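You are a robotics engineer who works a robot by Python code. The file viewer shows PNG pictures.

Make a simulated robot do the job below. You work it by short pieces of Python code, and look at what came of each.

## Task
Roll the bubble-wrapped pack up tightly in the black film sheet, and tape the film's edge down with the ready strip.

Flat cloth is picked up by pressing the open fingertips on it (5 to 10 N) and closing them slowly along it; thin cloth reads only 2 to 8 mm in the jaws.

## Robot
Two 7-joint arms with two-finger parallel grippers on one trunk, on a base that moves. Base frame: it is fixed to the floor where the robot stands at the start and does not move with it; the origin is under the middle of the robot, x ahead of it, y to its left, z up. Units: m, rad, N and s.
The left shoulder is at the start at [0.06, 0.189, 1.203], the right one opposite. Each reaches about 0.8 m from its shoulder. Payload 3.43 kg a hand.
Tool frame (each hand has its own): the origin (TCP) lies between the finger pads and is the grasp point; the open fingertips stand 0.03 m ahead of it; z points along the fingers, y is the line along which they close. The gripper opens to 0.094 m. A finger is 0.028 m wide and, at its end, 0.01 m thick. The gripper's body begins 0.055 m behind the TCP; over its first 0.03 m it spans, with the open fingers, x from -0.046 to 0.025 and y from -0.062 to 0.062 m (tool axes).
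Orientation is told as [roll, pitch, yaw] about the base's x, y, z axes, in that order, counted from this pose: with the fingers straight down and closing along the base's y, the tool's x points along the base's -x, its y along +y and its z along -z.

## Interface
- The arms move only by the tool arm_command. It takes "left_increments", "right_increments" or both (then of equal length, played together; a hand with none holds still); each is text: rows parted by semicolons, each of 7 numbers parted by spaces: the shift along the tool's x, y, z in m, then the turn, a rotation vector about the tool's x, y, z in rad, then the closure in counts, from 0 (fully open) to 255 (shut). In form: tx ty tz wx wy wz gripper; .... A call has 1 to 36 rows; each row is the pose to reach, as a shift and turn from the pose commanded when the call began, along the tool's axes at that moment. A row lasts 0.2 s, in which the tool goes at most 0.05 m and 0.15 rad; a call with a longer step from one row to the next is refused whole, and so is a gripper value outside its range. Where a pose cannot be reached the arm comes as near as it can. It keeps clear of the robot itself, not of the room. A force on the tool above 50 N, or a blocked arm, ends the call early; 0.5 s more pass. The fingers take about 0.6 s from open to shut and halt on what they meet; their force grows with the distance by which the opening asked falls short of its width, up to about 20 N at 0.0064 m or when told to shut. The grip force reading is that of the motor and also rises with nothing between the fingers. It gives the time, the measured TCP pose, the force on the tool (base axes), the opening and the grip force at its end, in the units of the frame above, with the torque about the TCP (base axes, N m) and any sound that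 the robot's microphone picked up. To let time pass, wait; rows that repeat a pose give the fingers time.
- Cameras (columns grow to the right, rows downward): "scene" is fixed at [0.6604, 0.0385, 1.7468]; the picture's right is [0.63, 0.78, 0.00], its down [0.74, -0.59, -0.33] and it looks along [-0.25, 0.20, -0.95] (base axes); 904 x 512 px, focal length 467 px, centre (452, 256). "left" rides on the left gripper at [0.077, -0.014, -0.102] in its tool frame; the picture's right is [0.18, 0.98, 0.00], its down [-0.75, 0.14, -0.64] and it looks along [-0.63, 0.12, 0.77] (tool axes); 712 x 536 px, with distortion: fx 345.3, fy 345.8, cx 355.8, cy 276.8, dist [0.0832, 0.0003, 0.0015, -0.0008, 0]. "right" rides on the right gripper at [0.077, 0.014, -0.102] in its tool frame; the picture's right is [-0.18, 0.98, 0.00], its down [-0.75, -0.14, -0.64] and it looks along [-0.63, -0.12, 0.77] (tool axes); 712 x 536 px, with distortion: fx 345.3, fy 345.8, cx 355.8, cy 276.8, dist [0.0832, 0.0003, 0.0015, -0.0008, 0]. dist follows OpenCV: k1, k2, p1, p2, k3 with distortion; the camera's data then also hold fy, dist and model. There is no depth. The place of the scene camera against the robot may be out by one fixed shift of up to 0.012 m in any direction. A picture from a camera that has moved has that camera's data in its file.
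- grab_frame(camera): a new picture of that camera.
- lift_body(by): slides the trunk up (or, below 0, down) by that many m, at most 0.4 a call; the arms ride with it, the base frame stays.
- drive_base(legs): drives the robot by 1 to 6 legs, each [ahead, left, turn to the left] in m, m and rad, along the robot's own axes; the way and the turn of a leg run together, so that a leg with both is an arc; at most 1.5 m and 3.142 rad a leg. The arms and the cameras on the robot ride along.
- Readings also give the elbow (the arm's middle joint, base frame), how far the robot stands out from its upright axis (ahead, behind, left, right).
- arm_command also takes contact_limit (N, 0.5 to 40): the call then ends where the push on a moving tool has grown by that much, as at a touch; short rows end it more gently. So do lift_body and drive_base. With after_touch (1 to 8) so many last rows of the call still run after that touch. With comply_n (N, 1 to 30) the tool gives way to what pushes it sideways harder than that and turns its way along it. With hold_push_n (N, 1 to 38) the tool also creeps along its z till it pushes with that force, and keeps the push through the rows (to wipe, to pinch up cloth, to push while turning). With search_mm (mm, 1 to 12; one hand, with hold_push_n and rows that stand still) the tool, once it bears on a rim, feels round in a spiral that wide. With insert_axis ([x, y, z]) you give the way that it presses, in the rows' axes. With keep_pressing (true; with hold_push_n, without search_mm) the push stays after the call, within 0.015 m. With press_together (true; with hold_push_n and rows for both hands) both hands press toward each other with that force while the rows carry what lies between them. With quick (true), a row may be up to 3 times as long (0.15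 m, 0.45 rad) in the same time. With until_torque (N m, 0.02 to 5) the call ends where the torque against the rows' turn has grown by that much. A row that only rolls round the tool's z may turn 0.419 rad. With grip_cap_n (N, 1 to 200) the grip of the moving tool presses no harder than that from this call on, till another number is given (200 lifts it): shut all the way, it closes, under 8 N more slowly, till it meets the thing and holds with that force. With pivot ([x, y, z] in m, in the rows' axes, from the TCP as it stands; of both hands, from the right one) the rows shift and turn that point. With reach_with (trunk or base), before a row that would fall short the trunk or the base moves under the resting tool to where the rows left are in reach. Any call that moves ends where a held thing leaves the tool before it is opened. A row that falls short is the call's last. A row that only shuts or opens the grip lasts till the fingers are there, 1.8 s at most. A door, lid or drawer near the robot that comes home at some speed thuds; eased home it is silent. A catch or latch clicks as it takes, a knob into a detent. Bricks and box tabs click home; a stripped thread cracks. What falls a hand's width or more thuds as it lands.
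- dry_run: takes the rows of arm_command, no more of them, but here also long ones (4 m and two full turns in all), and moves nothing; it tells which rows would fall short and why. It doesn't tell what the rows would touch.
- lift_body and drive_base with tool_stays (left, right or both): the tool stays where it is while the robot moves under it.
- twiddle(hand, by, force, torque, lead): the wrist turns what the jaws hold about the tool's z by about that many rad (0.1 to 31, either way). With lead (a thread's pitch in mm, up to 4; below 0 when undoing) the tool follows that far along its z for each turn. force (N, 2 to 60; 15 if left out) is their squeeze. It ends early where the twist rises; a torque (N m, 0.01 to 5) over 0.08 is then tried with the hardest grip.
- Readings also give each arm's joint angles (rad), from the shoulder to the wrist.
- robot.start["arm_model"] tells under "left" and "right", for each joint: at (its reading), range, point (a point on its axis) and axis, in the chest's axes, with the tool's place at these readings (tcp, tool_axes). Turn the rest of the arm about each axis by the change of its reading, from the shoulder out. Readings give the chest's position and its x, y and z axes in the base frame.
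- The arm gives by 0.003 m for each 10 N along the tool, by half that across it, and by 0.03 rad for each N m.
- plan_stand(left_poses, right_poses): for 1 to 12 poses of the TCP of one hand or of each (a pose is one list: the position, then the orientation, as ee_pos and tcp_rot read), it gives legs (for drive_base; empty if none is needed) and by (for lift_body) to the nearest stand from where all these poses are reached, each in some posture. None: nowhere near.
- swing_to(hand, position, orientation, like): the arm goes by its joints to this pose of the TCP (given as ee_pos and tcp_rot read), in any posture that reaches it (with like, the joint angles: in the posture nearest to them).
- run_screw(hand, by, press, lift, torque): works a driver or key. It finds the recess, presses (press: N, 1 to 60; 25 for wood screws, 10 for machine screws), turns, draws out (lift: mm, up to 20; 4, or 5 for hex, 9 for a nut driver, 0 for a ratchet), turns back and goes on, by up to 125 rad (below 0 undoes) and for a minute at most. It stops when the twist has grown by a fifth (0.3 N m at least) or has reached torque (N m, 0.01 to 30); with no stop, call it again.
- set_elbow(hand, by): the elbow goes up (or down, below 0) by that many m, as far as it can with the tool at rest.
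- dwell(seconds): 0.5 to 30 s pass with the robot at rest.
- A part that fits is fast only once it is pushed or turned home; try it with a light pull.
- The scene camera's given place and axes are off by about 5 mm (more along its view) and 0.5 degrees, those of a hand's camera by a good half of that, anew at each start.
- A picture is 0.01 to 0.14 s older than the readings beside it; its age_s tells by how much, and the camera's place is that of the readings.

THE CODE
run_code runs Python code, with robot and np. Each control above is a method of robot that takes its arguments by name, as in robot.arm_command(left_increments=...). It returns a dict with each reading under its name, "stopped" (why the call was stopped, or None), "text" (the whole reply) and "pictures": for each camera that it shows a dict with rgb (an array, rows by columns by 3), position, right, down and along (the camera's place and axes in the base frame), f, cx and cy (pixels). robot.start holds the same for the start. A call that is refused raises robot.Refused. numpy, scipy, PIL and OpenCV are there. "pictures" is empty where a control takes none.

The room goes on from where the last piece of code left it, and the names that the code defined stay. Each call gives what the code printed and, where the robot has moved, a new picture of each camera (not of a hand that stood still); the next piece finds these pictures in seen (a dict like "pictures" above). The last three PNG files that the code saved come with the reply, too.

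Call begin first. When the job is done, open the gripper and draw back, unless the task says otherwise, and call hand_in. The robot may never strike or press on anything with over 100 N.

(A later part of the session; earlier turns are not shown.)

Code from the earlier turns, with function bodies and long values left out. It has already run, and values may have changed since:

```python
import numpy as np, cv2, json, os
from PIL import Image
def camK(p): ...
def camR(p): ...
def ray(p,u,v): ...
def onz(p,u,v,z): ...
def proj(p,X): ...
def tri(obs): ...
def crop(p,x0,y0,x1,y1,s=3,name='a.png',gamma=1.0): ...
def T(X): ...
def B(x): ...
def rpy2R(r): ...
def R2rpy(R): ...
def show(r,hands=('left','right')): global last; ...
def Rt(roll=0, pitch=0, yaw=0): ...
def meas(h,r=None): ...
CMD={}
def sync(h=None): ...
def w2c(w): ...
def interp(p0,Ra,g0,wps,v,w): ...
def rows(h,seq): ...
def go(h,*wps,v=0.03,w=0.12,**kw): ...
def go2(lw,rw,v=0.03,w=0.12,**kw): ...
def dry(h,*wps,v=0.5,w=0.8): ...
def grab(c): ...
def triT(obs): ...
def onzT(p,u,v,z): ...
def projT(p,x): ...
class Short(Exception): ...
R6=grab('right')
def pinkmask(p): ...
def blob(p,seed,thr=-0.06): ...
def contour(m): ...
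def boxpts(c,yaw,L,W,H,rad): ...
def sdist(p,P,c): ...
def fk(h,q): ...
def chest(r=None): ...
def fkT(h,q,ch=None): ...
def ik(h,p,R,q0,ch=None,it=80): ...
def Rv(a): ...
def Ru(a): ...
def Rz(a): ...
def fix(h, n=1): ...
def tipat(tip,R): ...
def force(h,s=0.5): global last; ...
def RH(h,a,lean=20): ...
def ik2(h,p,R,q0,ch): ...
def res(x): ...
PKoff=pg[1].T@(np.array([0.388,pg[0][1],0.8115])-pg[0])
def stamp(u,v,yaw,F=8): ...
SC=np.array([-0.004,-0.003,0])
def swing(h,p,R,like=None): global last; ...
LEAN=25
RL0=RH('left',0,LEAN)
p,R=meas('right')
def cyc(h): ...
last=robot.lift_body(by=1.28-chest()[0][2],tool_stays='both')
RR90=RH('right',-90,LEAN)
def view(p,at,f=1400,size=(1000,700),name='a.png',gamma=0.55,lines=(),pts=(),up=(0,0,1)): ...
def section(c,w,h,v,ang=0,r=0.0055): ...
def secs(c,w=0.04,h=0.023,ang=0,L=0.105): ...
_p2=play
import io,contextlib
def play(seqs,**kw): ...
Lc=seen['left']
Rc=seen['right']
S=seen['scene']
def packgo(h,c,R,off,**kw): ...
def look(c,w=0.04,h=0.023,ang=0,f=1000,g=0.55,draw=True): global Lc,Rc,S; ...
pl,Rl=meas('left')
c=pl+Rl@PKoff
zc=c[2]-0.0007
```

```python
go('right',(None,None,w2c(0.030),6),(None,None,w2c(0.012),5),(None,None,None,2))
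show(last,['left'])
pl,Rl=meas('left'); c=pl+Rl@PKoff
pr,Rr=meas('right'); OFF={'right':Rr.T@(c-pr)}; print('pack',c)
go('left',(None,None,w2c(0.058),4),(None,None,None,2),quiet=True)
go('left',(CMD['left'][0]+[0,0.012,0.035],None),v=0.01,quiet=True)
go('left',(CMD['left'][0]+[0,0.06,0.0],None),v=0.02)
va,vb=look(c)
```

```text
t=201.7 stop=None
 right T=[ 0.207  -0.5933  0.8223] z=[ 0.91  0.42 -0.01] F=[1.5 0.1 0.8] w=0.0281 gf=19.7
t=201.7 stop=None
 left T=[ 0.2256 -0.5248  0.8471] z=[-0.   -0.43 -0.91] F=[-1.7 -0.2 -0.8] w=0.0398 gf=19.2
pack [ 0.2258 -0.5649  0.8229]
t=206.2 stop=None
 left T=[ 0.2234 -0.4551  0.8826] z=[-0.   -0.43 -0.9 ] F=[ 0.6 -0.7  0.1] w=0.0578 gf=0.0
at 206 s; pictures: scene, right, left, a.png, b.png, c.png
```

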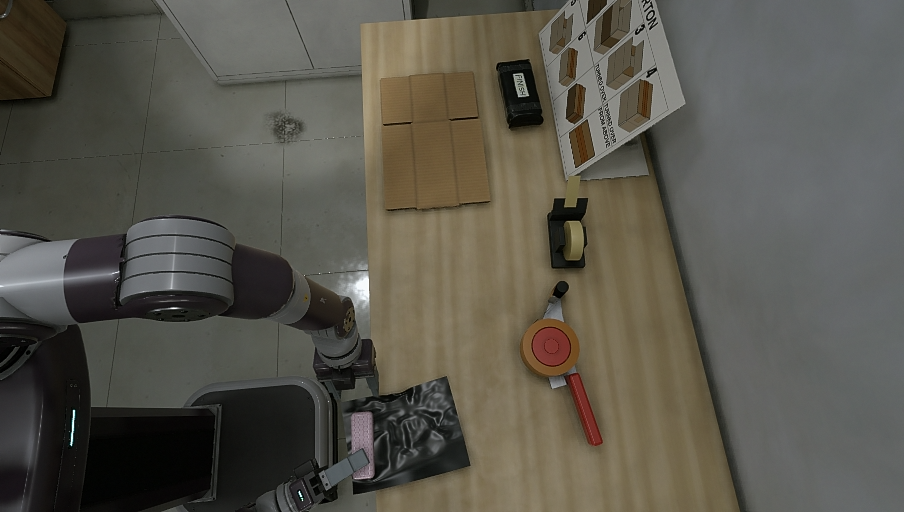

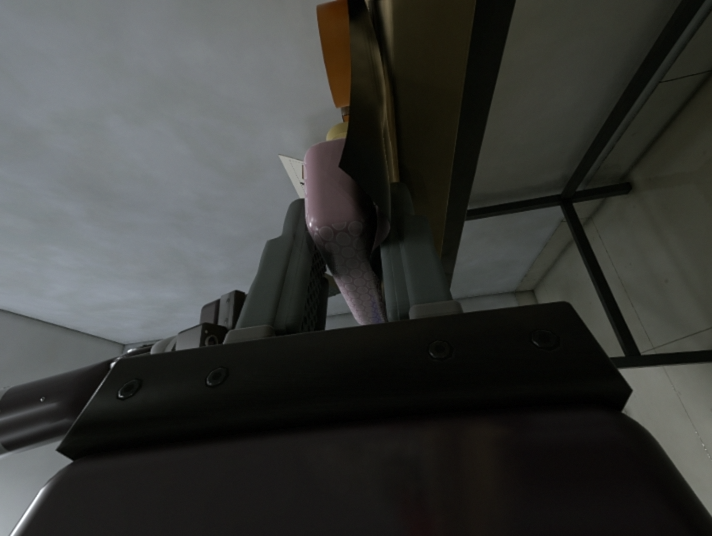

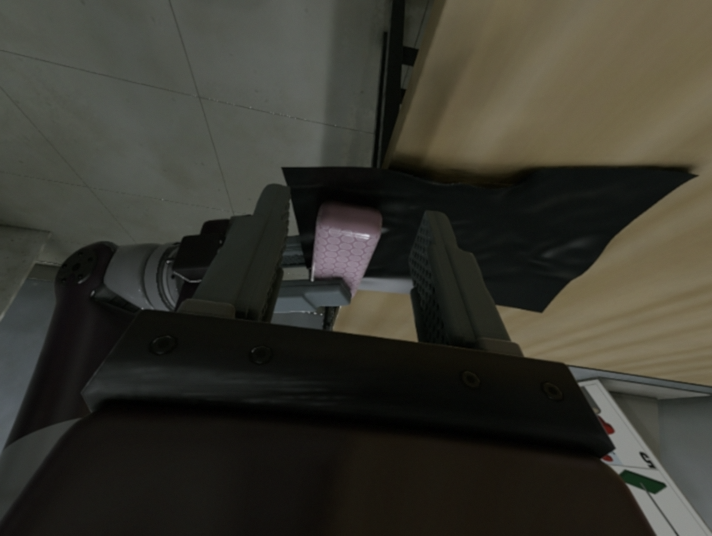

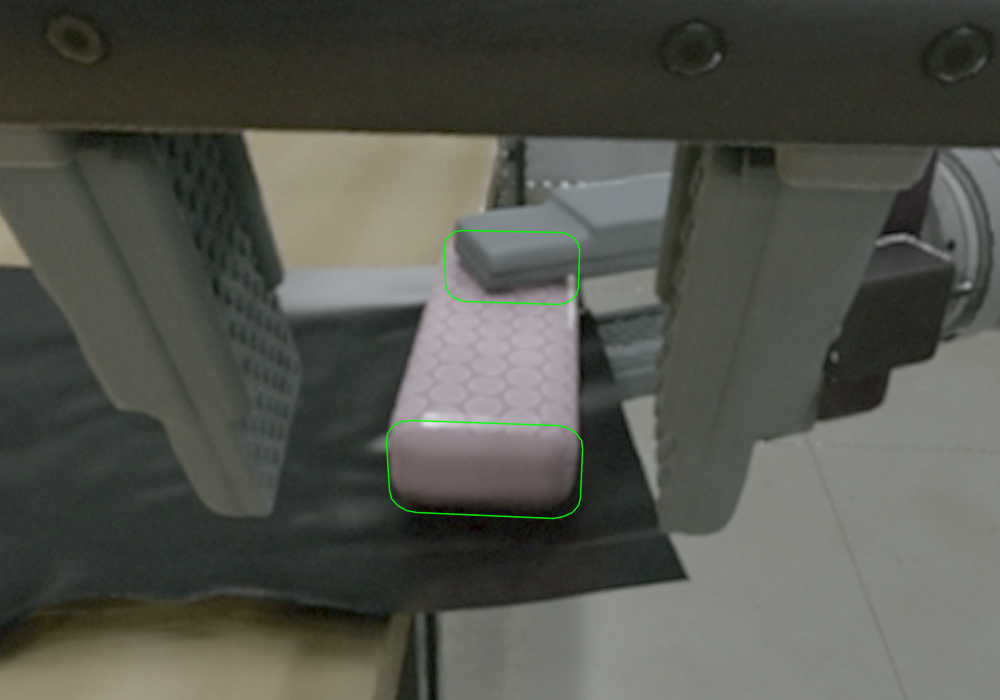

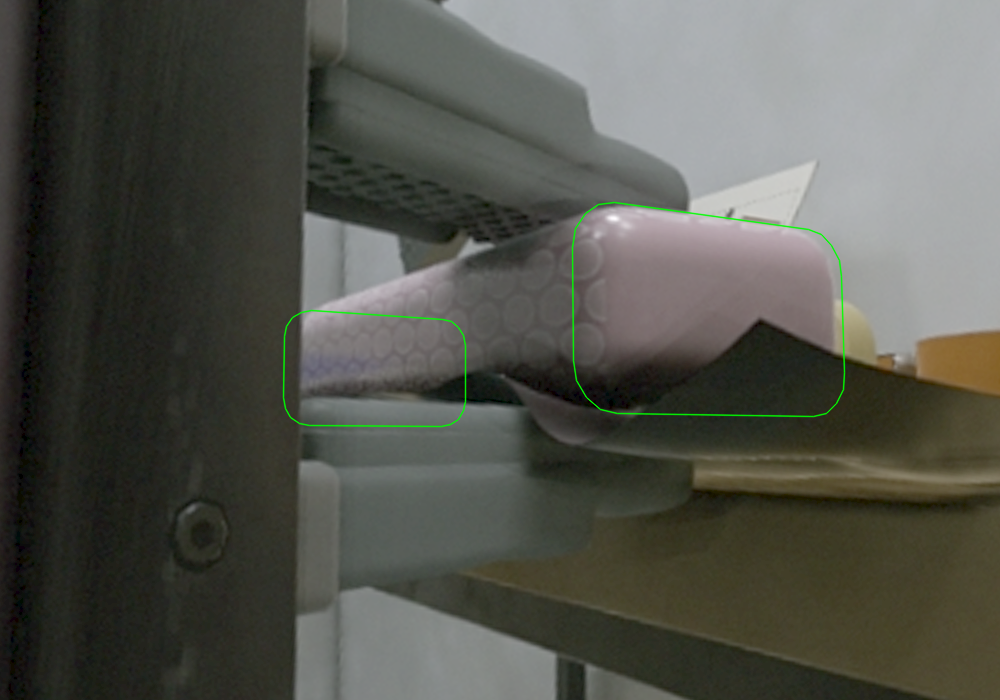

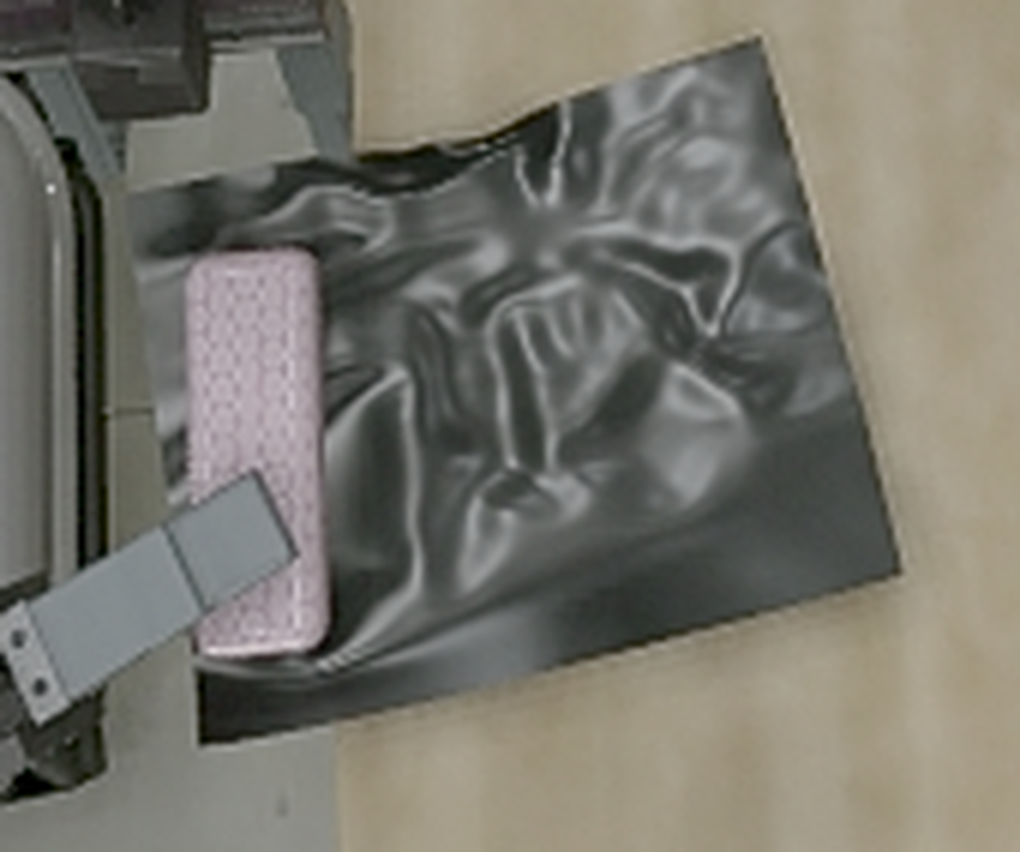

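```python
Sa=S
last=robot.dwell(seconds=2); show(last)
S=grab('scene'); Rc=grab('right')
print(np.abs(S['rgb'][370:500,340:480].astype(float)-Sa['rgb'][370:500,340:480]).mean())
crop(S,320,360,490,502,6,'a.png',0.6)
view(Rc,[0.222,-0.60,0.812],f=2200,name='b.png',gamma=0.4)
```

```text
t=211.8 stop=None
 left T=[ 0.2235 -0.4549  0.8827] z=[-0.   -0.42 -0.91] F=[-0.   0.2  0.1] w=0.0578 gf=0.0
 right T=[ 0.2085 -0.5932  0.8221] z=[ 0.91  0.42 -0.  ] F=[ 0.1 -0.1  0. ] w=0.0283 gf=18.9
1.8276190476190477
at 212 s; pictures: scene, a.png, b.png
```

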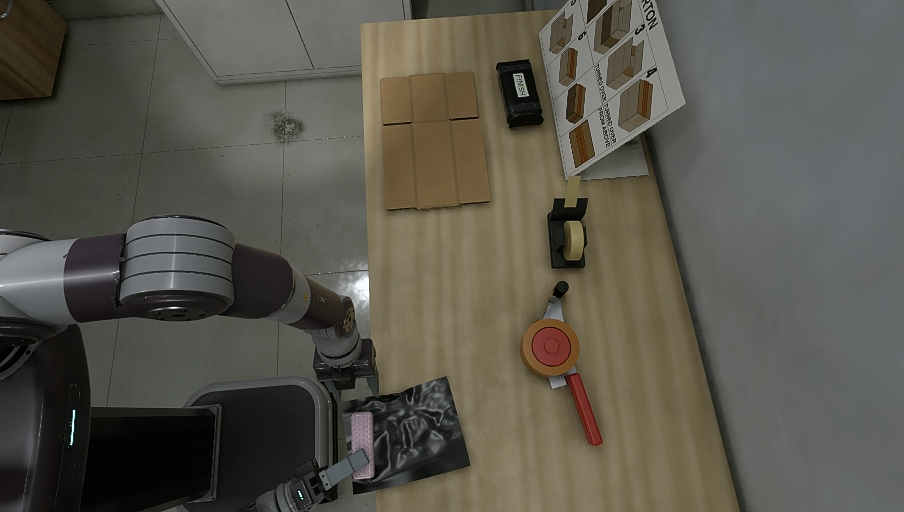

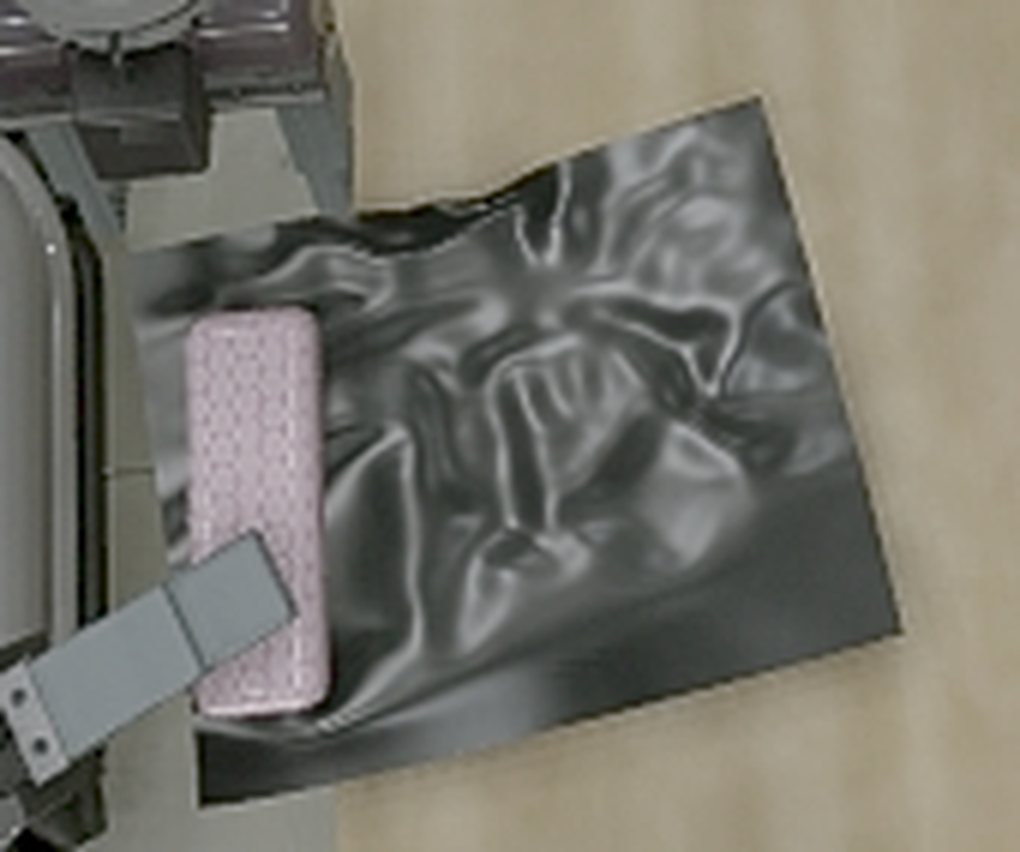

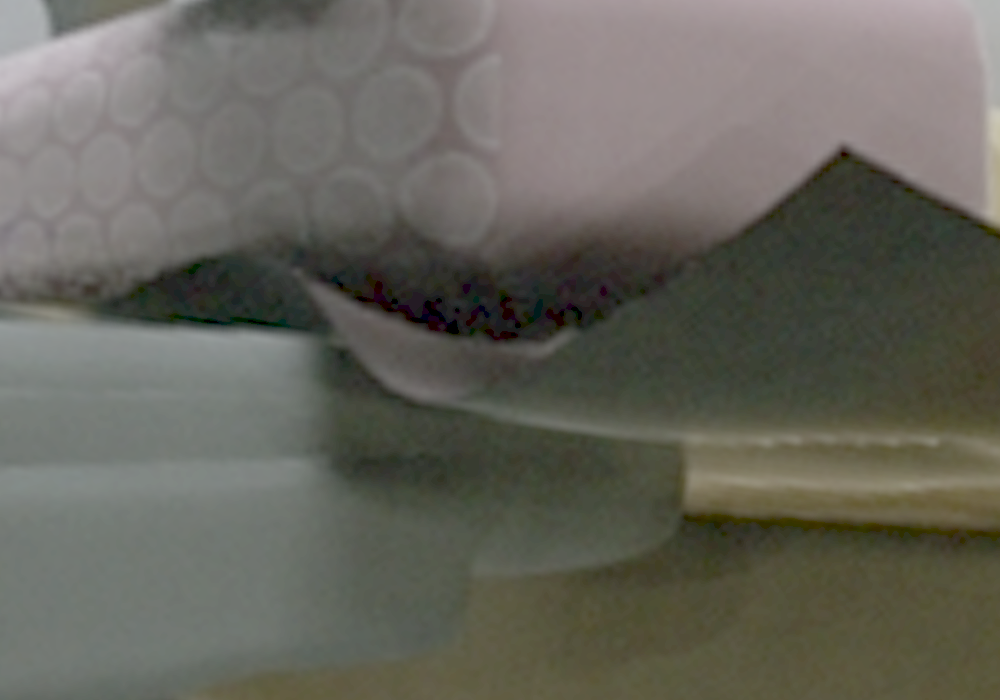

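```python
def padlines(h,col=(255,0,0)):
    p,R=meas(h); w=last[h+'_gripper_width']/2
    return [(p+np.array([[0.014,s*w,-0.03],[0.014,s*w,0.03],[-0.014,s*w,0.03],[-0.014,s*w,-0.03]])@R.T,col) for s in(-1,1)]
pr,Rr=meas('right'); c=pr+Rr@OFF['right']
view(Rc,[0.222,-0.60,0.822],f=1600,name='a.png',gamma=0.5,lines=padlines('right')+secs(c))
RL90=RH('left',-90,LEAN)
go('left',(tipat([0.20,-0.44,0.88],RH('left',-45,LEAN)),RH('left',-45,LEAN),0),(tipat([0.175,-0.47,0.83],RL90),RL90,0),v=0.02,w=0.1)
Lc=grab('left')
view(Lc,[0.222,-0.56,0.822],f=1600,name='b.png',gamma=0.5,lines=padlines('right')+secs(c))
```

```text
t=215.4 stop=None
 left T=[ 0.1468 -0.4583  0.8309] z=[ 0.9  -0.43  0.  ] F=[-0.2 -0.1 -0.1] w=0.0940 gf=0.0
at 215 s; pictures: scene, left, a.png, b.png
```

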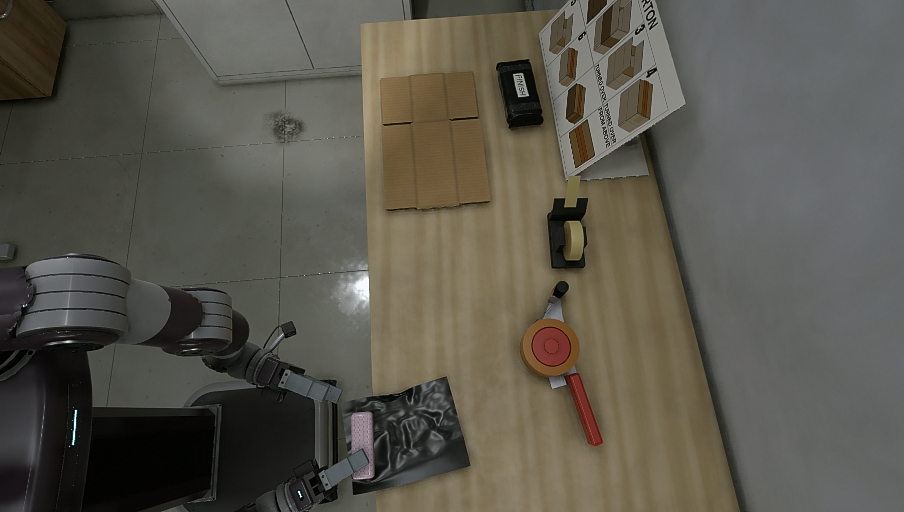

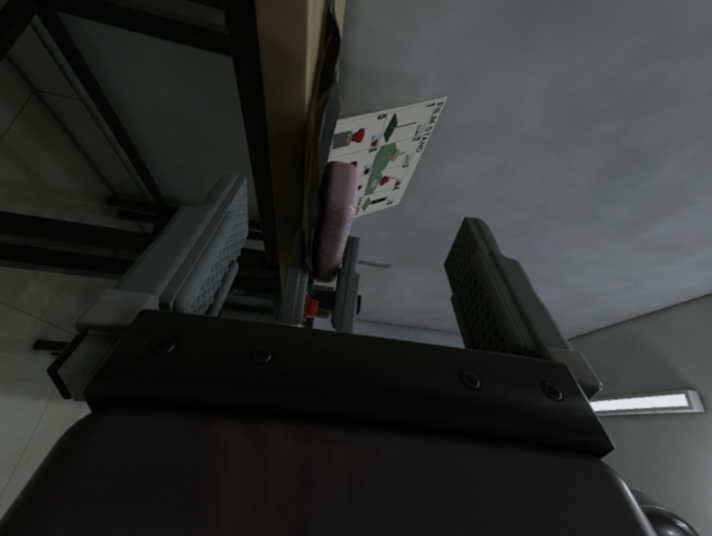

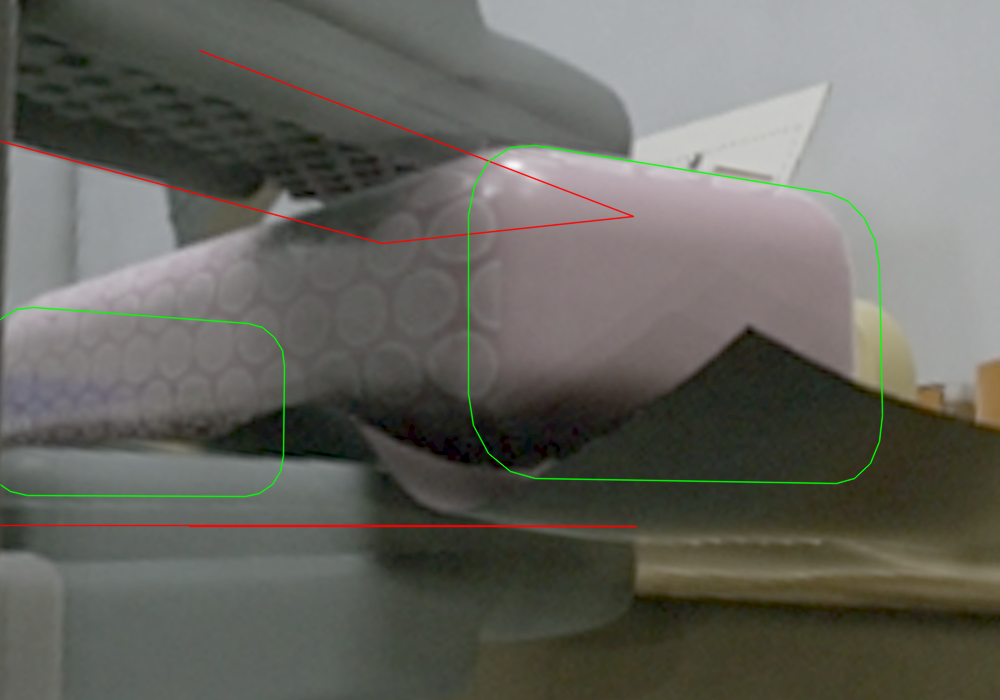

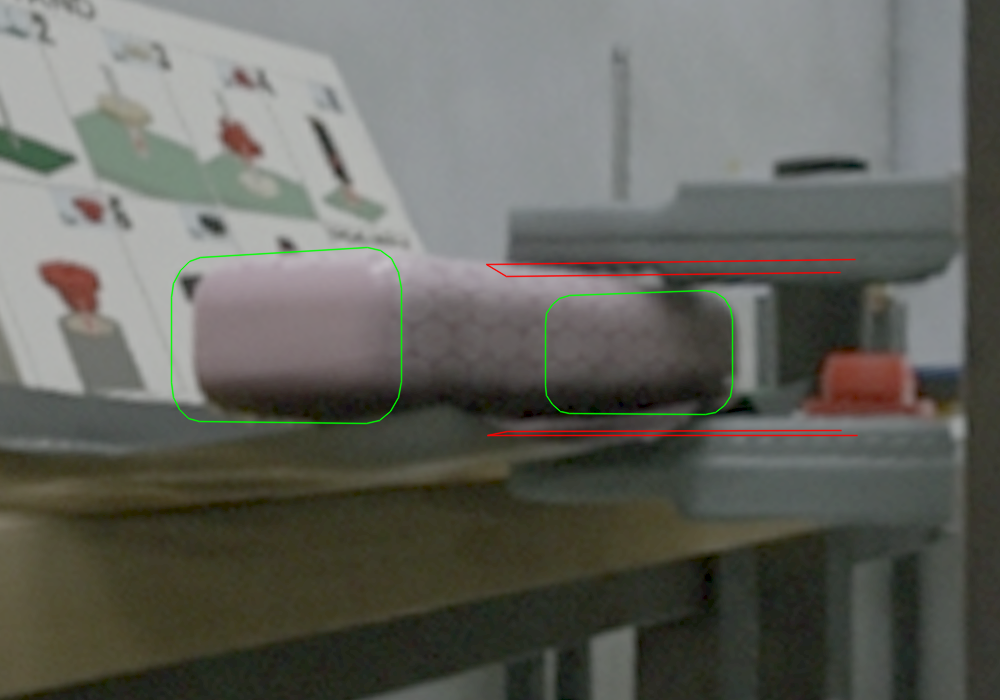

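```python
P=robot.start['pictures']['right']; p0_,R0_=np.array(robot.start['right_ee_pos']),rpy2R(robot.start['right_tcp_rot'])
def ontool(P,p0_,R0_,u,v,ax,val):
    o,r=ray(P,u,v); o=R0_.T@(o-p0_); r=R0_.T@r; return o+r*(val-o[ax])/r[ax]
for q in [(238,210),(260,261),(251,290),(226,245)]: print(q,ontool(P,p0_,R0_,*q,1,-0.047))
for q in [(465,168),(462,229),(472,257),(478,205)]: print(q,ontool(P,p0_,R0_,*q,1,0.047))
crop(R6,140,190,290,370,6,'a.png',0.5); crop(R6,440,150,590,330,6,'b.png',0.5)
```

```text
(238, 210) [ 0.0144 -0.047   0.0287]
(260, 261) [-0.0116 -0.047   0.027 ]
(251, 290) [-0.0125 -0.047   0.0078]
(226, 245) [ 0.0117 -0.047   0.007 ]
(465, 168) [0.0141 0.047  0.031 ]
(462, 229) [-0.0163  0.047   0.0341]
(472, 257) [-0.0188  0.047   0.0161]
(478, 205) [0.0088 0.047  0.0109]
at 215 s; pictures: a.png, b.png
```

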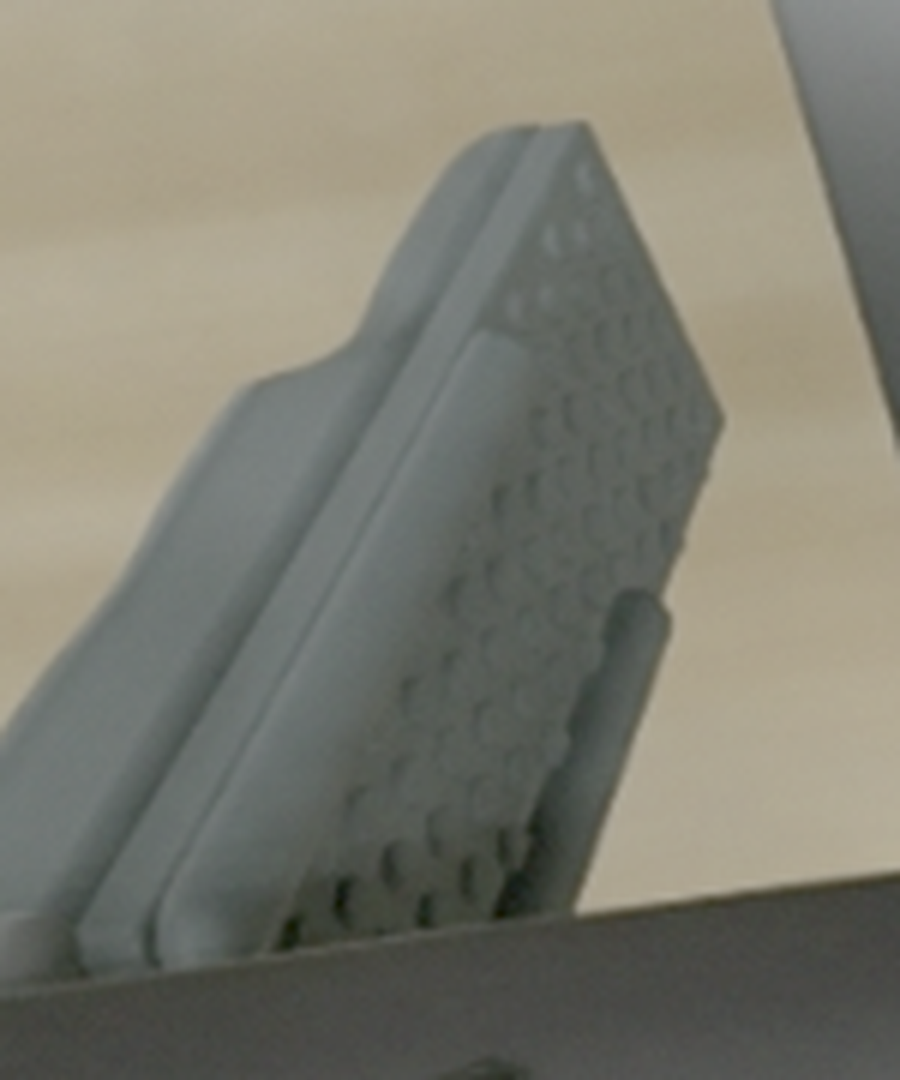

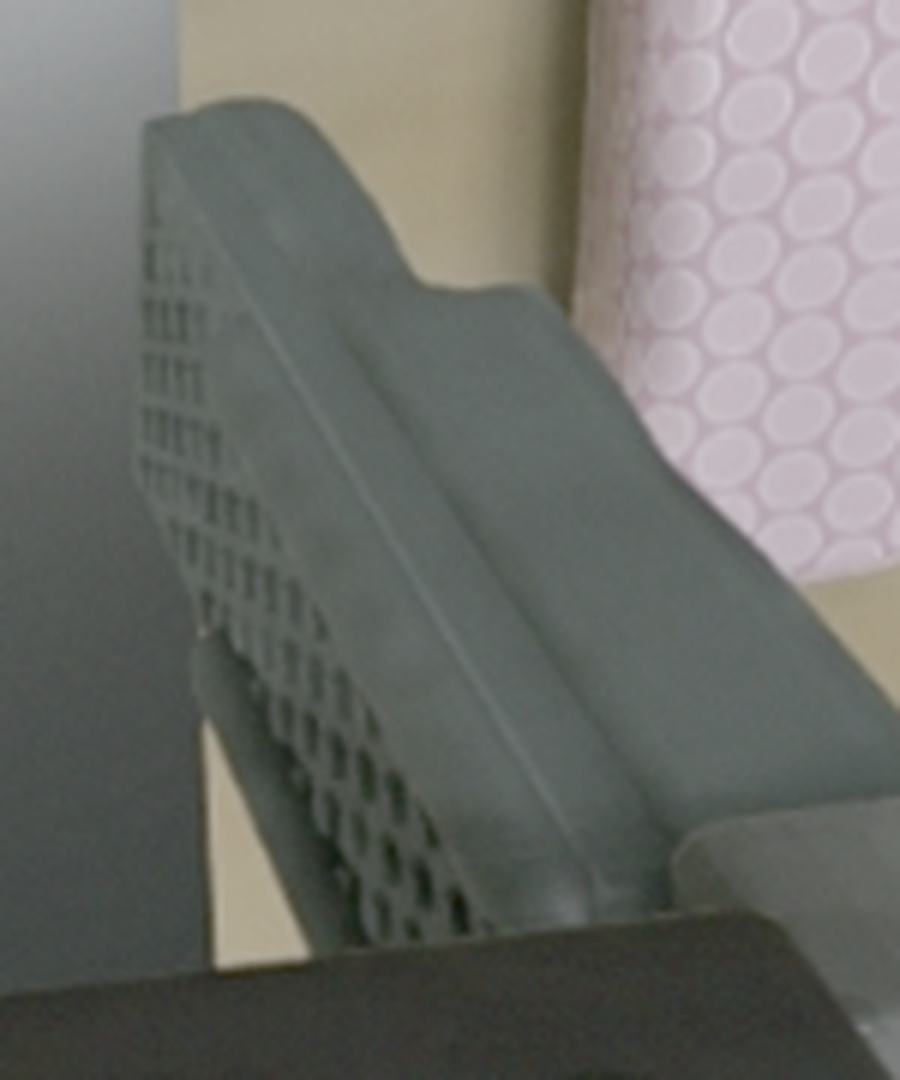

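```python
def sheetpose(px,z=0.805):
    cs=np.array([onzT(S,*q,z) for q in px])+SC
    d=(cs[1]-cs[0]+cs[2]-cs[3]); d2=(cs[0]-cs[3]); d3=cs[1]-cs[2]
    print(cs,'\n yaw sides %.1f near %.1f far %.1f'%(np.degrees(np.arctan2(d[1],d[0])),np.degrees(np.arctan2(-d2[0],d2[1])),np.degrees(np.arctan2(-d3[0],d3[1])))); return cs
cs=sheetpose([(340.8,401.7),(447,376.3),(470.2,465.7),(353.3,494)])
pr,Rr=CMD['right']; tipc=pr+0.03*Rr[:,2]
Q=Rz(-8.2)
go('right',(tipc+Q@(pr-tipc)+[-0.002,0,0.0],Q@Rr),w=0.03,v=0.003)
pr,Rr=meas('right'); c=pr+Rr@OFF['right']; print('pack',c)
RLq=Q@RL0
pl=c-RLq@PKoff
go('left',(tipat([0.20,-0.45,0.88],RH('left',-45,LEAN)),RH('left',-45,LEAN),w2c(0.058)),(pl+[0,0.05,0.045],RLq),(pl+[0,0.012,0.035],RLq),v=0.02,w=0.1,quiet=True); fix('left')
va,vb=look(c,draw=False)
```

```text
[[ 0.1868 -0.4831  0.805 ]
 [ 0.3946 -0.4529  0.805 ]
 [ 0.4244 -0.6165  0.805 ]
 [ 0.2084 -0.6455  0.805 ]] 
 yaw sides 8.0 near 7.6 far 10.3
t=216.8 stop=None
 right T=[ 0.2036 -0.5904  0.8214] z=[ 0.96  0.29 -0.  ] F=[ 0.  -0.7  0.2] w=0.0283 gf=19.2
pack [ 0.2262 -0.5649  0.8221]
at 222 s; pictures: scene, right, left, a.png, b.png, c.png
```

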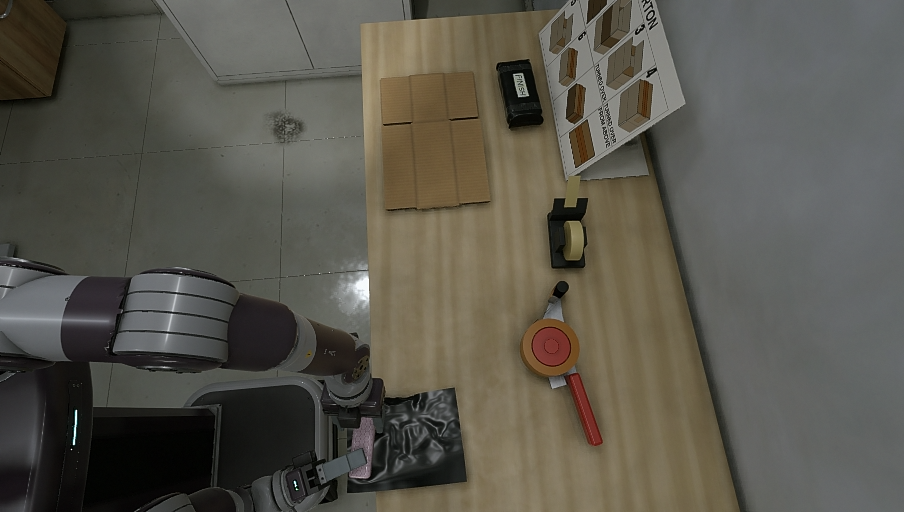

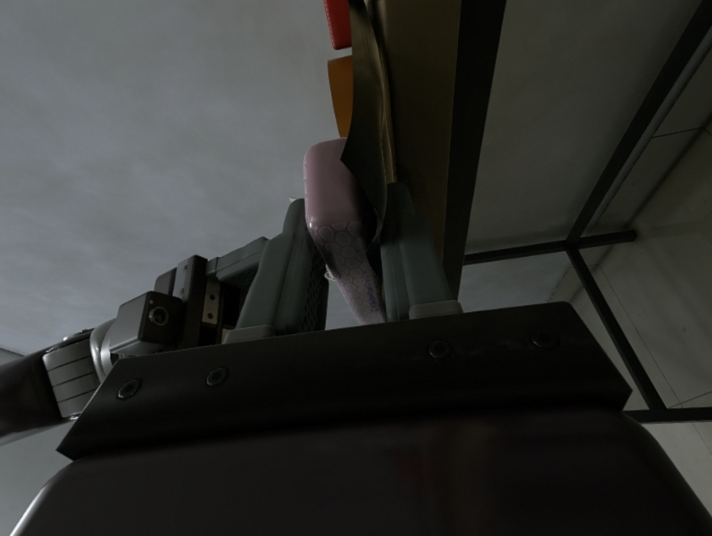

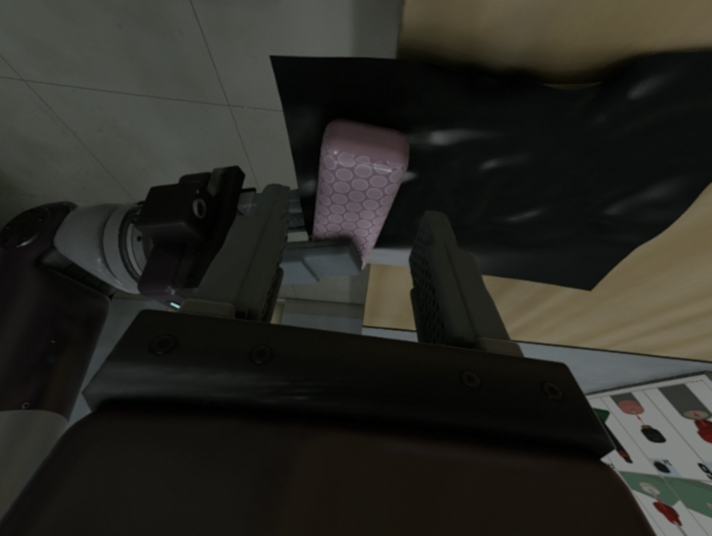

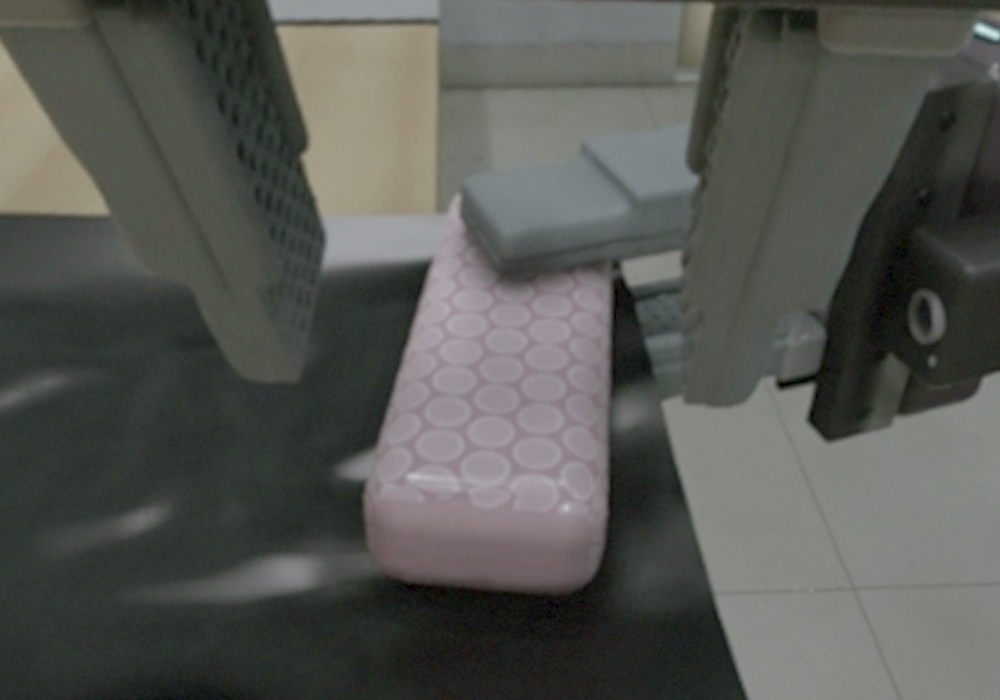

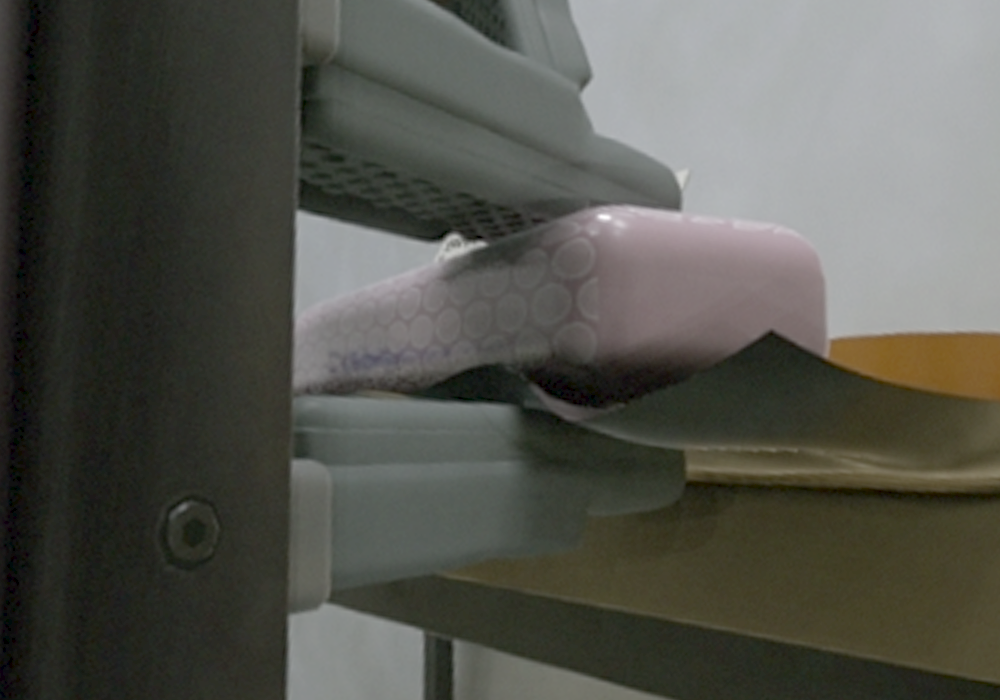

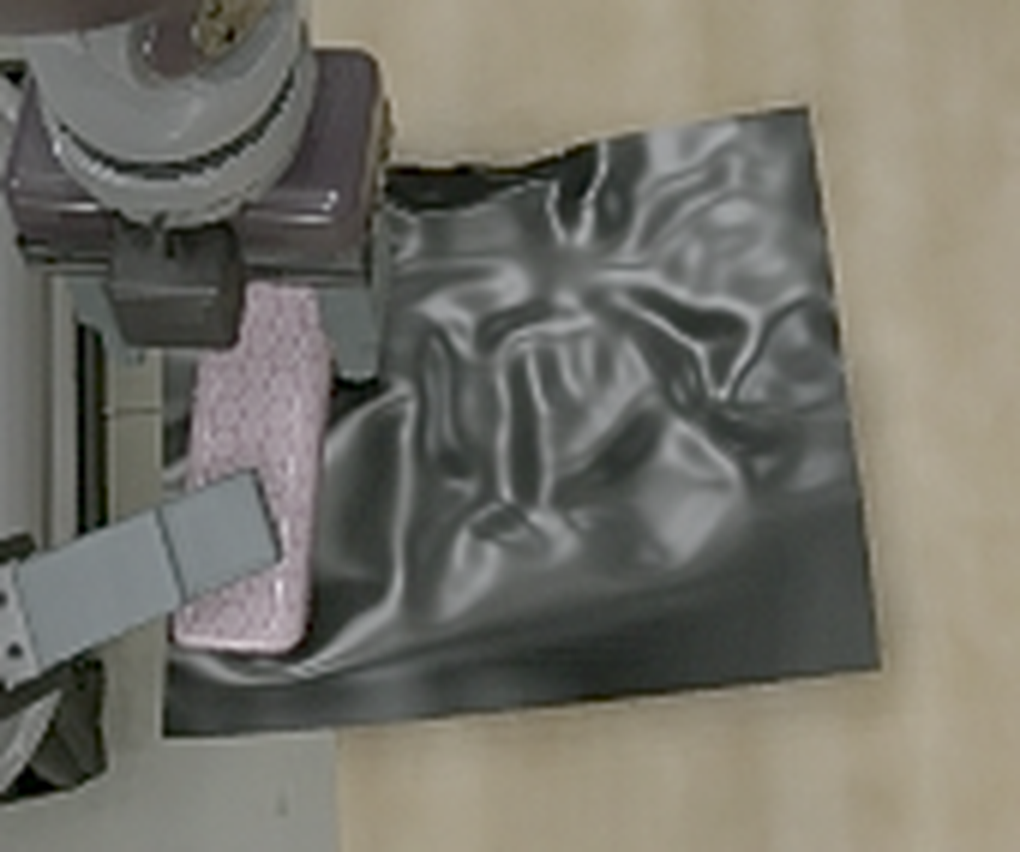

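```python
go('left',(pl+[0,0,0.002],RLq),v=0.006,quiet=True); fix('left')
go('left',(None,None,w2c(0.044),4),(None,None,w2c(0.028),5),(None,None,None,2))
show(last,['right'])
pr,Rr=meas('right'); c=pr+Rr@OFF['right']; p_,R_=meas('left'); OFF['left']=R_.T@(c-p_); OFF['left'][1]=0; print(OFF['left'],PKoff)
go('right',(None,None,w2c(0.05),6),(None,None,None,2))
va,vb=look(c,draw=False)
```

```text
t=226.8 stop=None
 left T=[ 0.2322 -0.5245  0.8493] z=[-0.05 -0.43 -0.9 ] F=[-0.5 -0.5 -0.5] w=0.0396 gf=19.0
t=226.8 stop=None
 right T=[ 0.2038 -0.5899  0.8214] z=[ 0.96  0.29 -0.01] F=[1.3 1.5 0.3] w=0.0283 gf=19.0
[-0.0248  0.      0.0419] [-0.026   0.0004  0.039 ]
t=229.2 stop=None
 right T=[ 0.2036 -0.59    0.8215] z=[0.96 0.29 0.  ] F=[ 0.1 -0.8  0.3] w=0.0501 gf=0.1
at 229 s; pictures: scene, right, left, a.png, b.png, c.png
```

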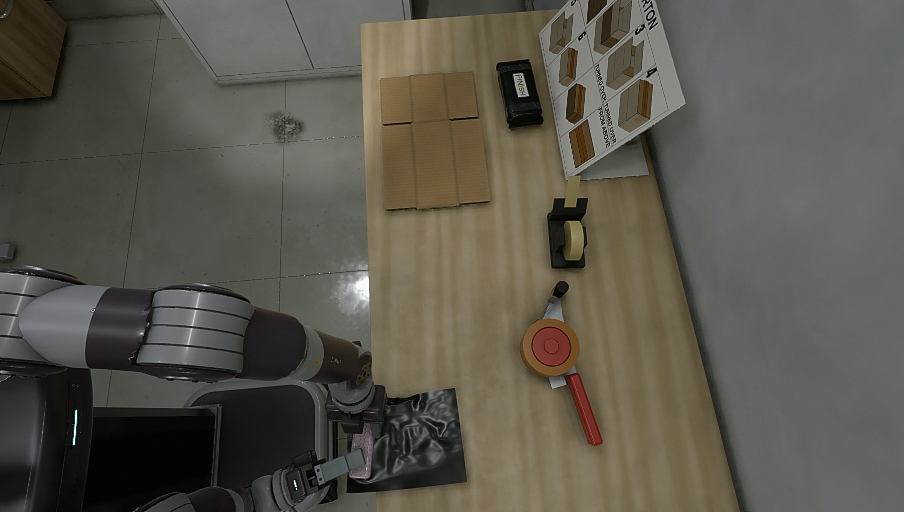

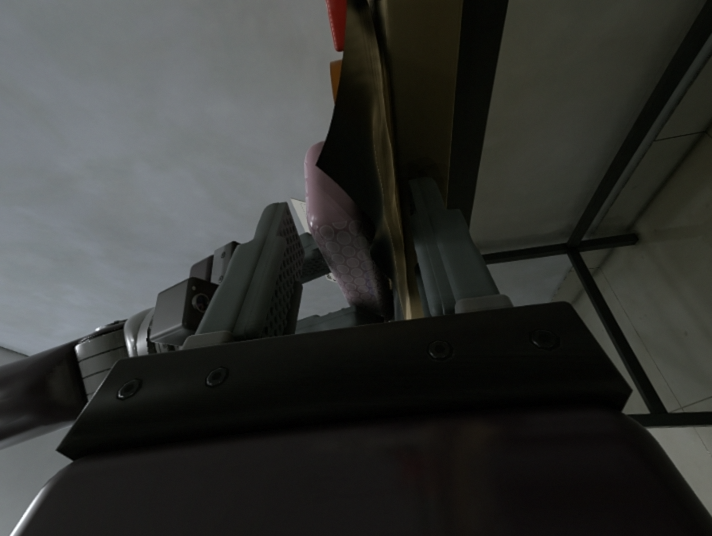

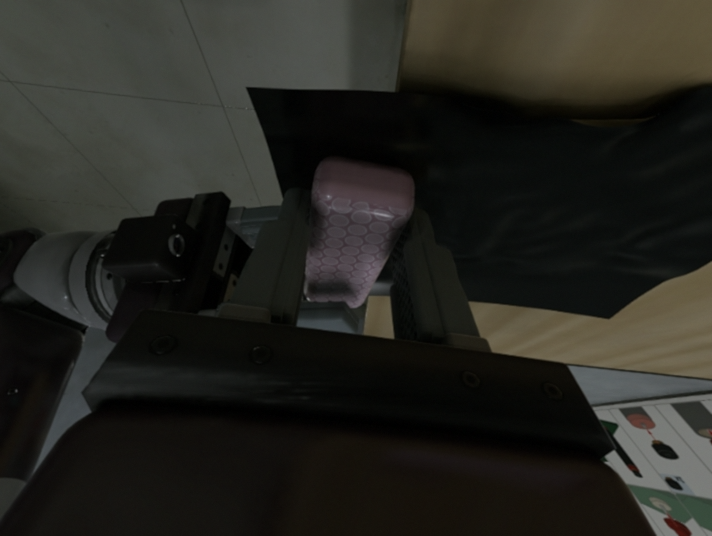

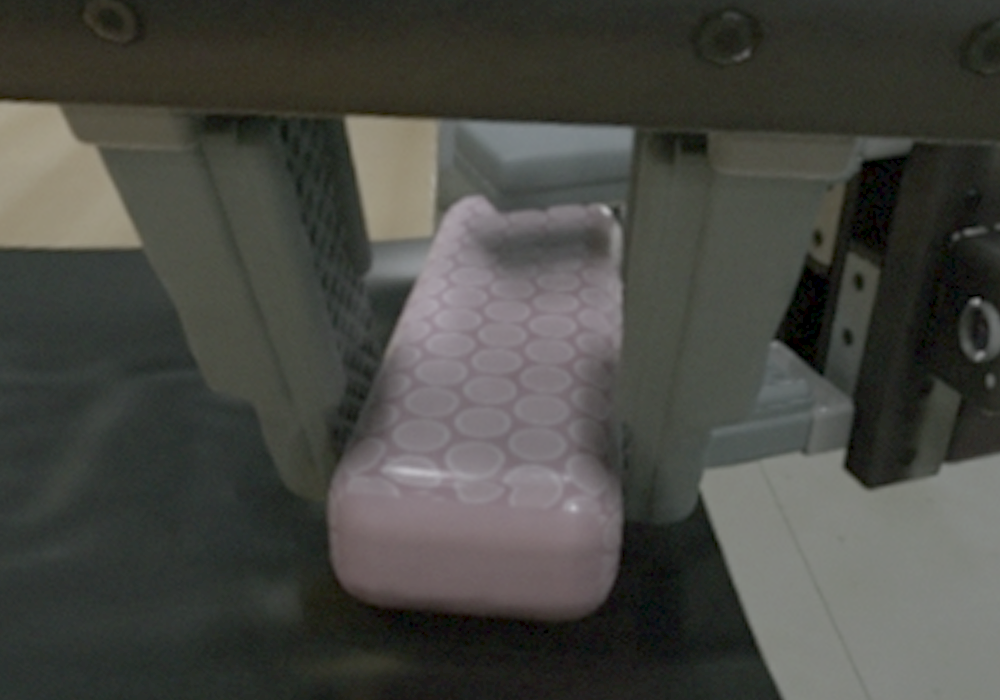

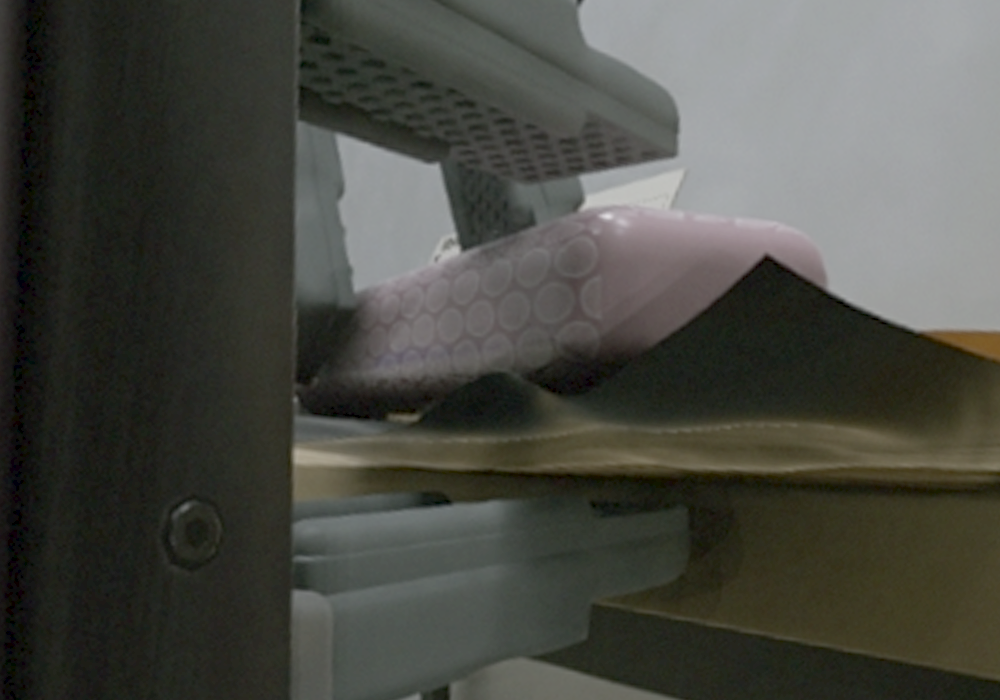

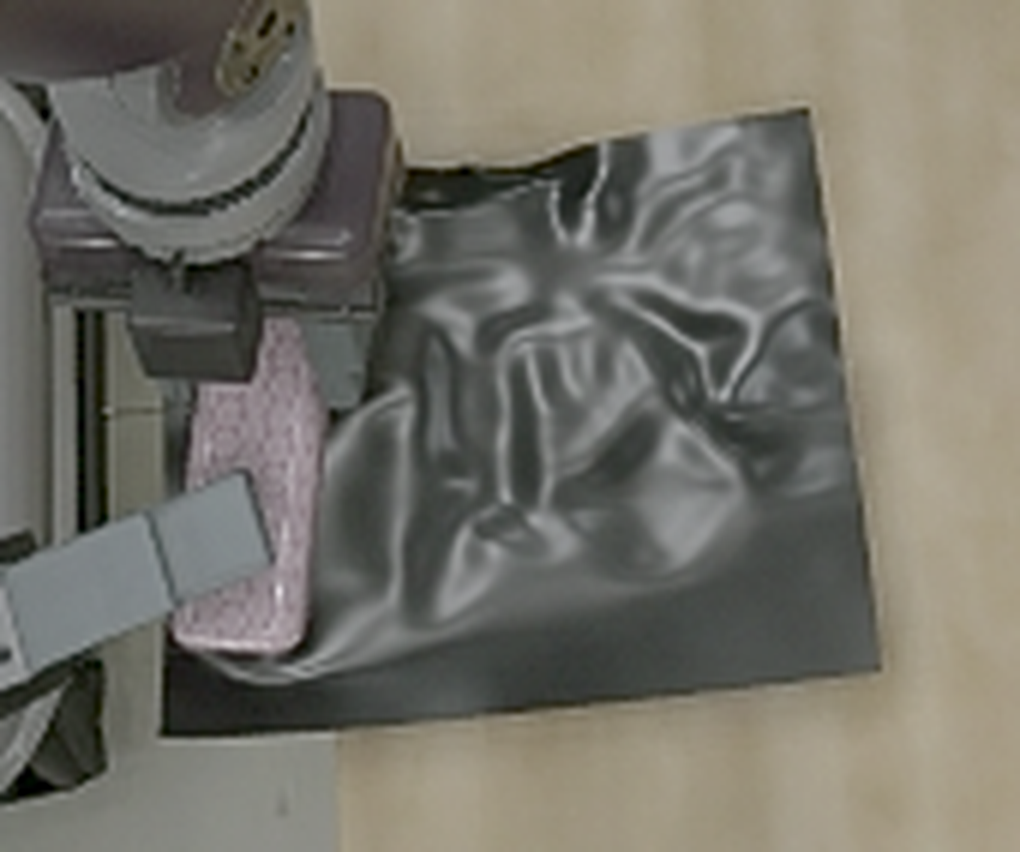

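```python
go('right',(tipat([0.180,-0.60,0.822],Q@RR90),None,w2c(0.06)),v=0.012,quiet=True)
go('right',(tipat([0.175,-0.66,0.85],RR90),RR90,0),v=0.02,quiet=True)
packgo('left',[0.232,-0.565,0.84],RLq,OFF['left'],v=0.006,quiet=True)
packgo('left',[0.275,-0.565,0.84],RL0,OFF['left'],v=0.012,w=0.05,quiet=True); fix('left')
packgo('left',[0.275,-0.565,0.82],RL0,OFF['left'],v=0.005,quiet=True)
packgo('left',[0.275,-0.565,0.805],RL0,OFF['left'],v=0.002,contact_limit=3)
def packc(h): 
    p,R=meas(h); return p+R@OFF[h]
print(packc('left'))
S=grab('scene'); crop(S,320,370,520,512,5,'a.png',0.6)
p=CMD['left'][0].copy()
go('left',(p+[0,0,-0.0015],None,None,2),(p+[0.025,0,-0.0015],None),(None,None,None,2),v=0.004)
print(packc('left'))
S=grab('scene'); crop(S,320,370,520,512,5,'b.png',0.6)
view(grab('right'),packc('left'),f=1300,name='c.png')
```

```text
DRY: right hand would fall short: row 4, 5 (row 4: the arm would meet the robot's body; short by 0.01 m and 0.0 rad; the last pose is in reach with the trunk moved by -0.05 m; with reach_with the robot looks for a place from which the rows are in reach)
Traceback (most recent call last):
  File "code44", line 2, in <module>
    go('right',(tipat([0.180,-0.60,0.822],Q@RR90),None,w2c(0.06)),v=0.012,quiet=True)
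    ~~^^^^^^^^^^^^^^^^^^^^^^^^^^^^^^^^^^^^^^^^^^^^^^^^^^^^^^^^^^^^^^^^^^^^^^^^^^^^^^^
  File "code5", line 47, in go
    return play({h:interp(*CMD[h],GR[h],wps,v,w)},**kw)
  File "code35", line 27, in play
    with contextlib.redirect_stdout(buf): return _p2(seqs,**kw)
                                                 ~~~^^^^^^^^^^^
  File "code30", line 7, in play
    if 'fall short' in r['text']: print('DRY:',r['text']); raise Short('dry')
                                                           ^^^^^^^^^^^^^^^^^^
Short: dry
at 229 s; pictures: scene
```

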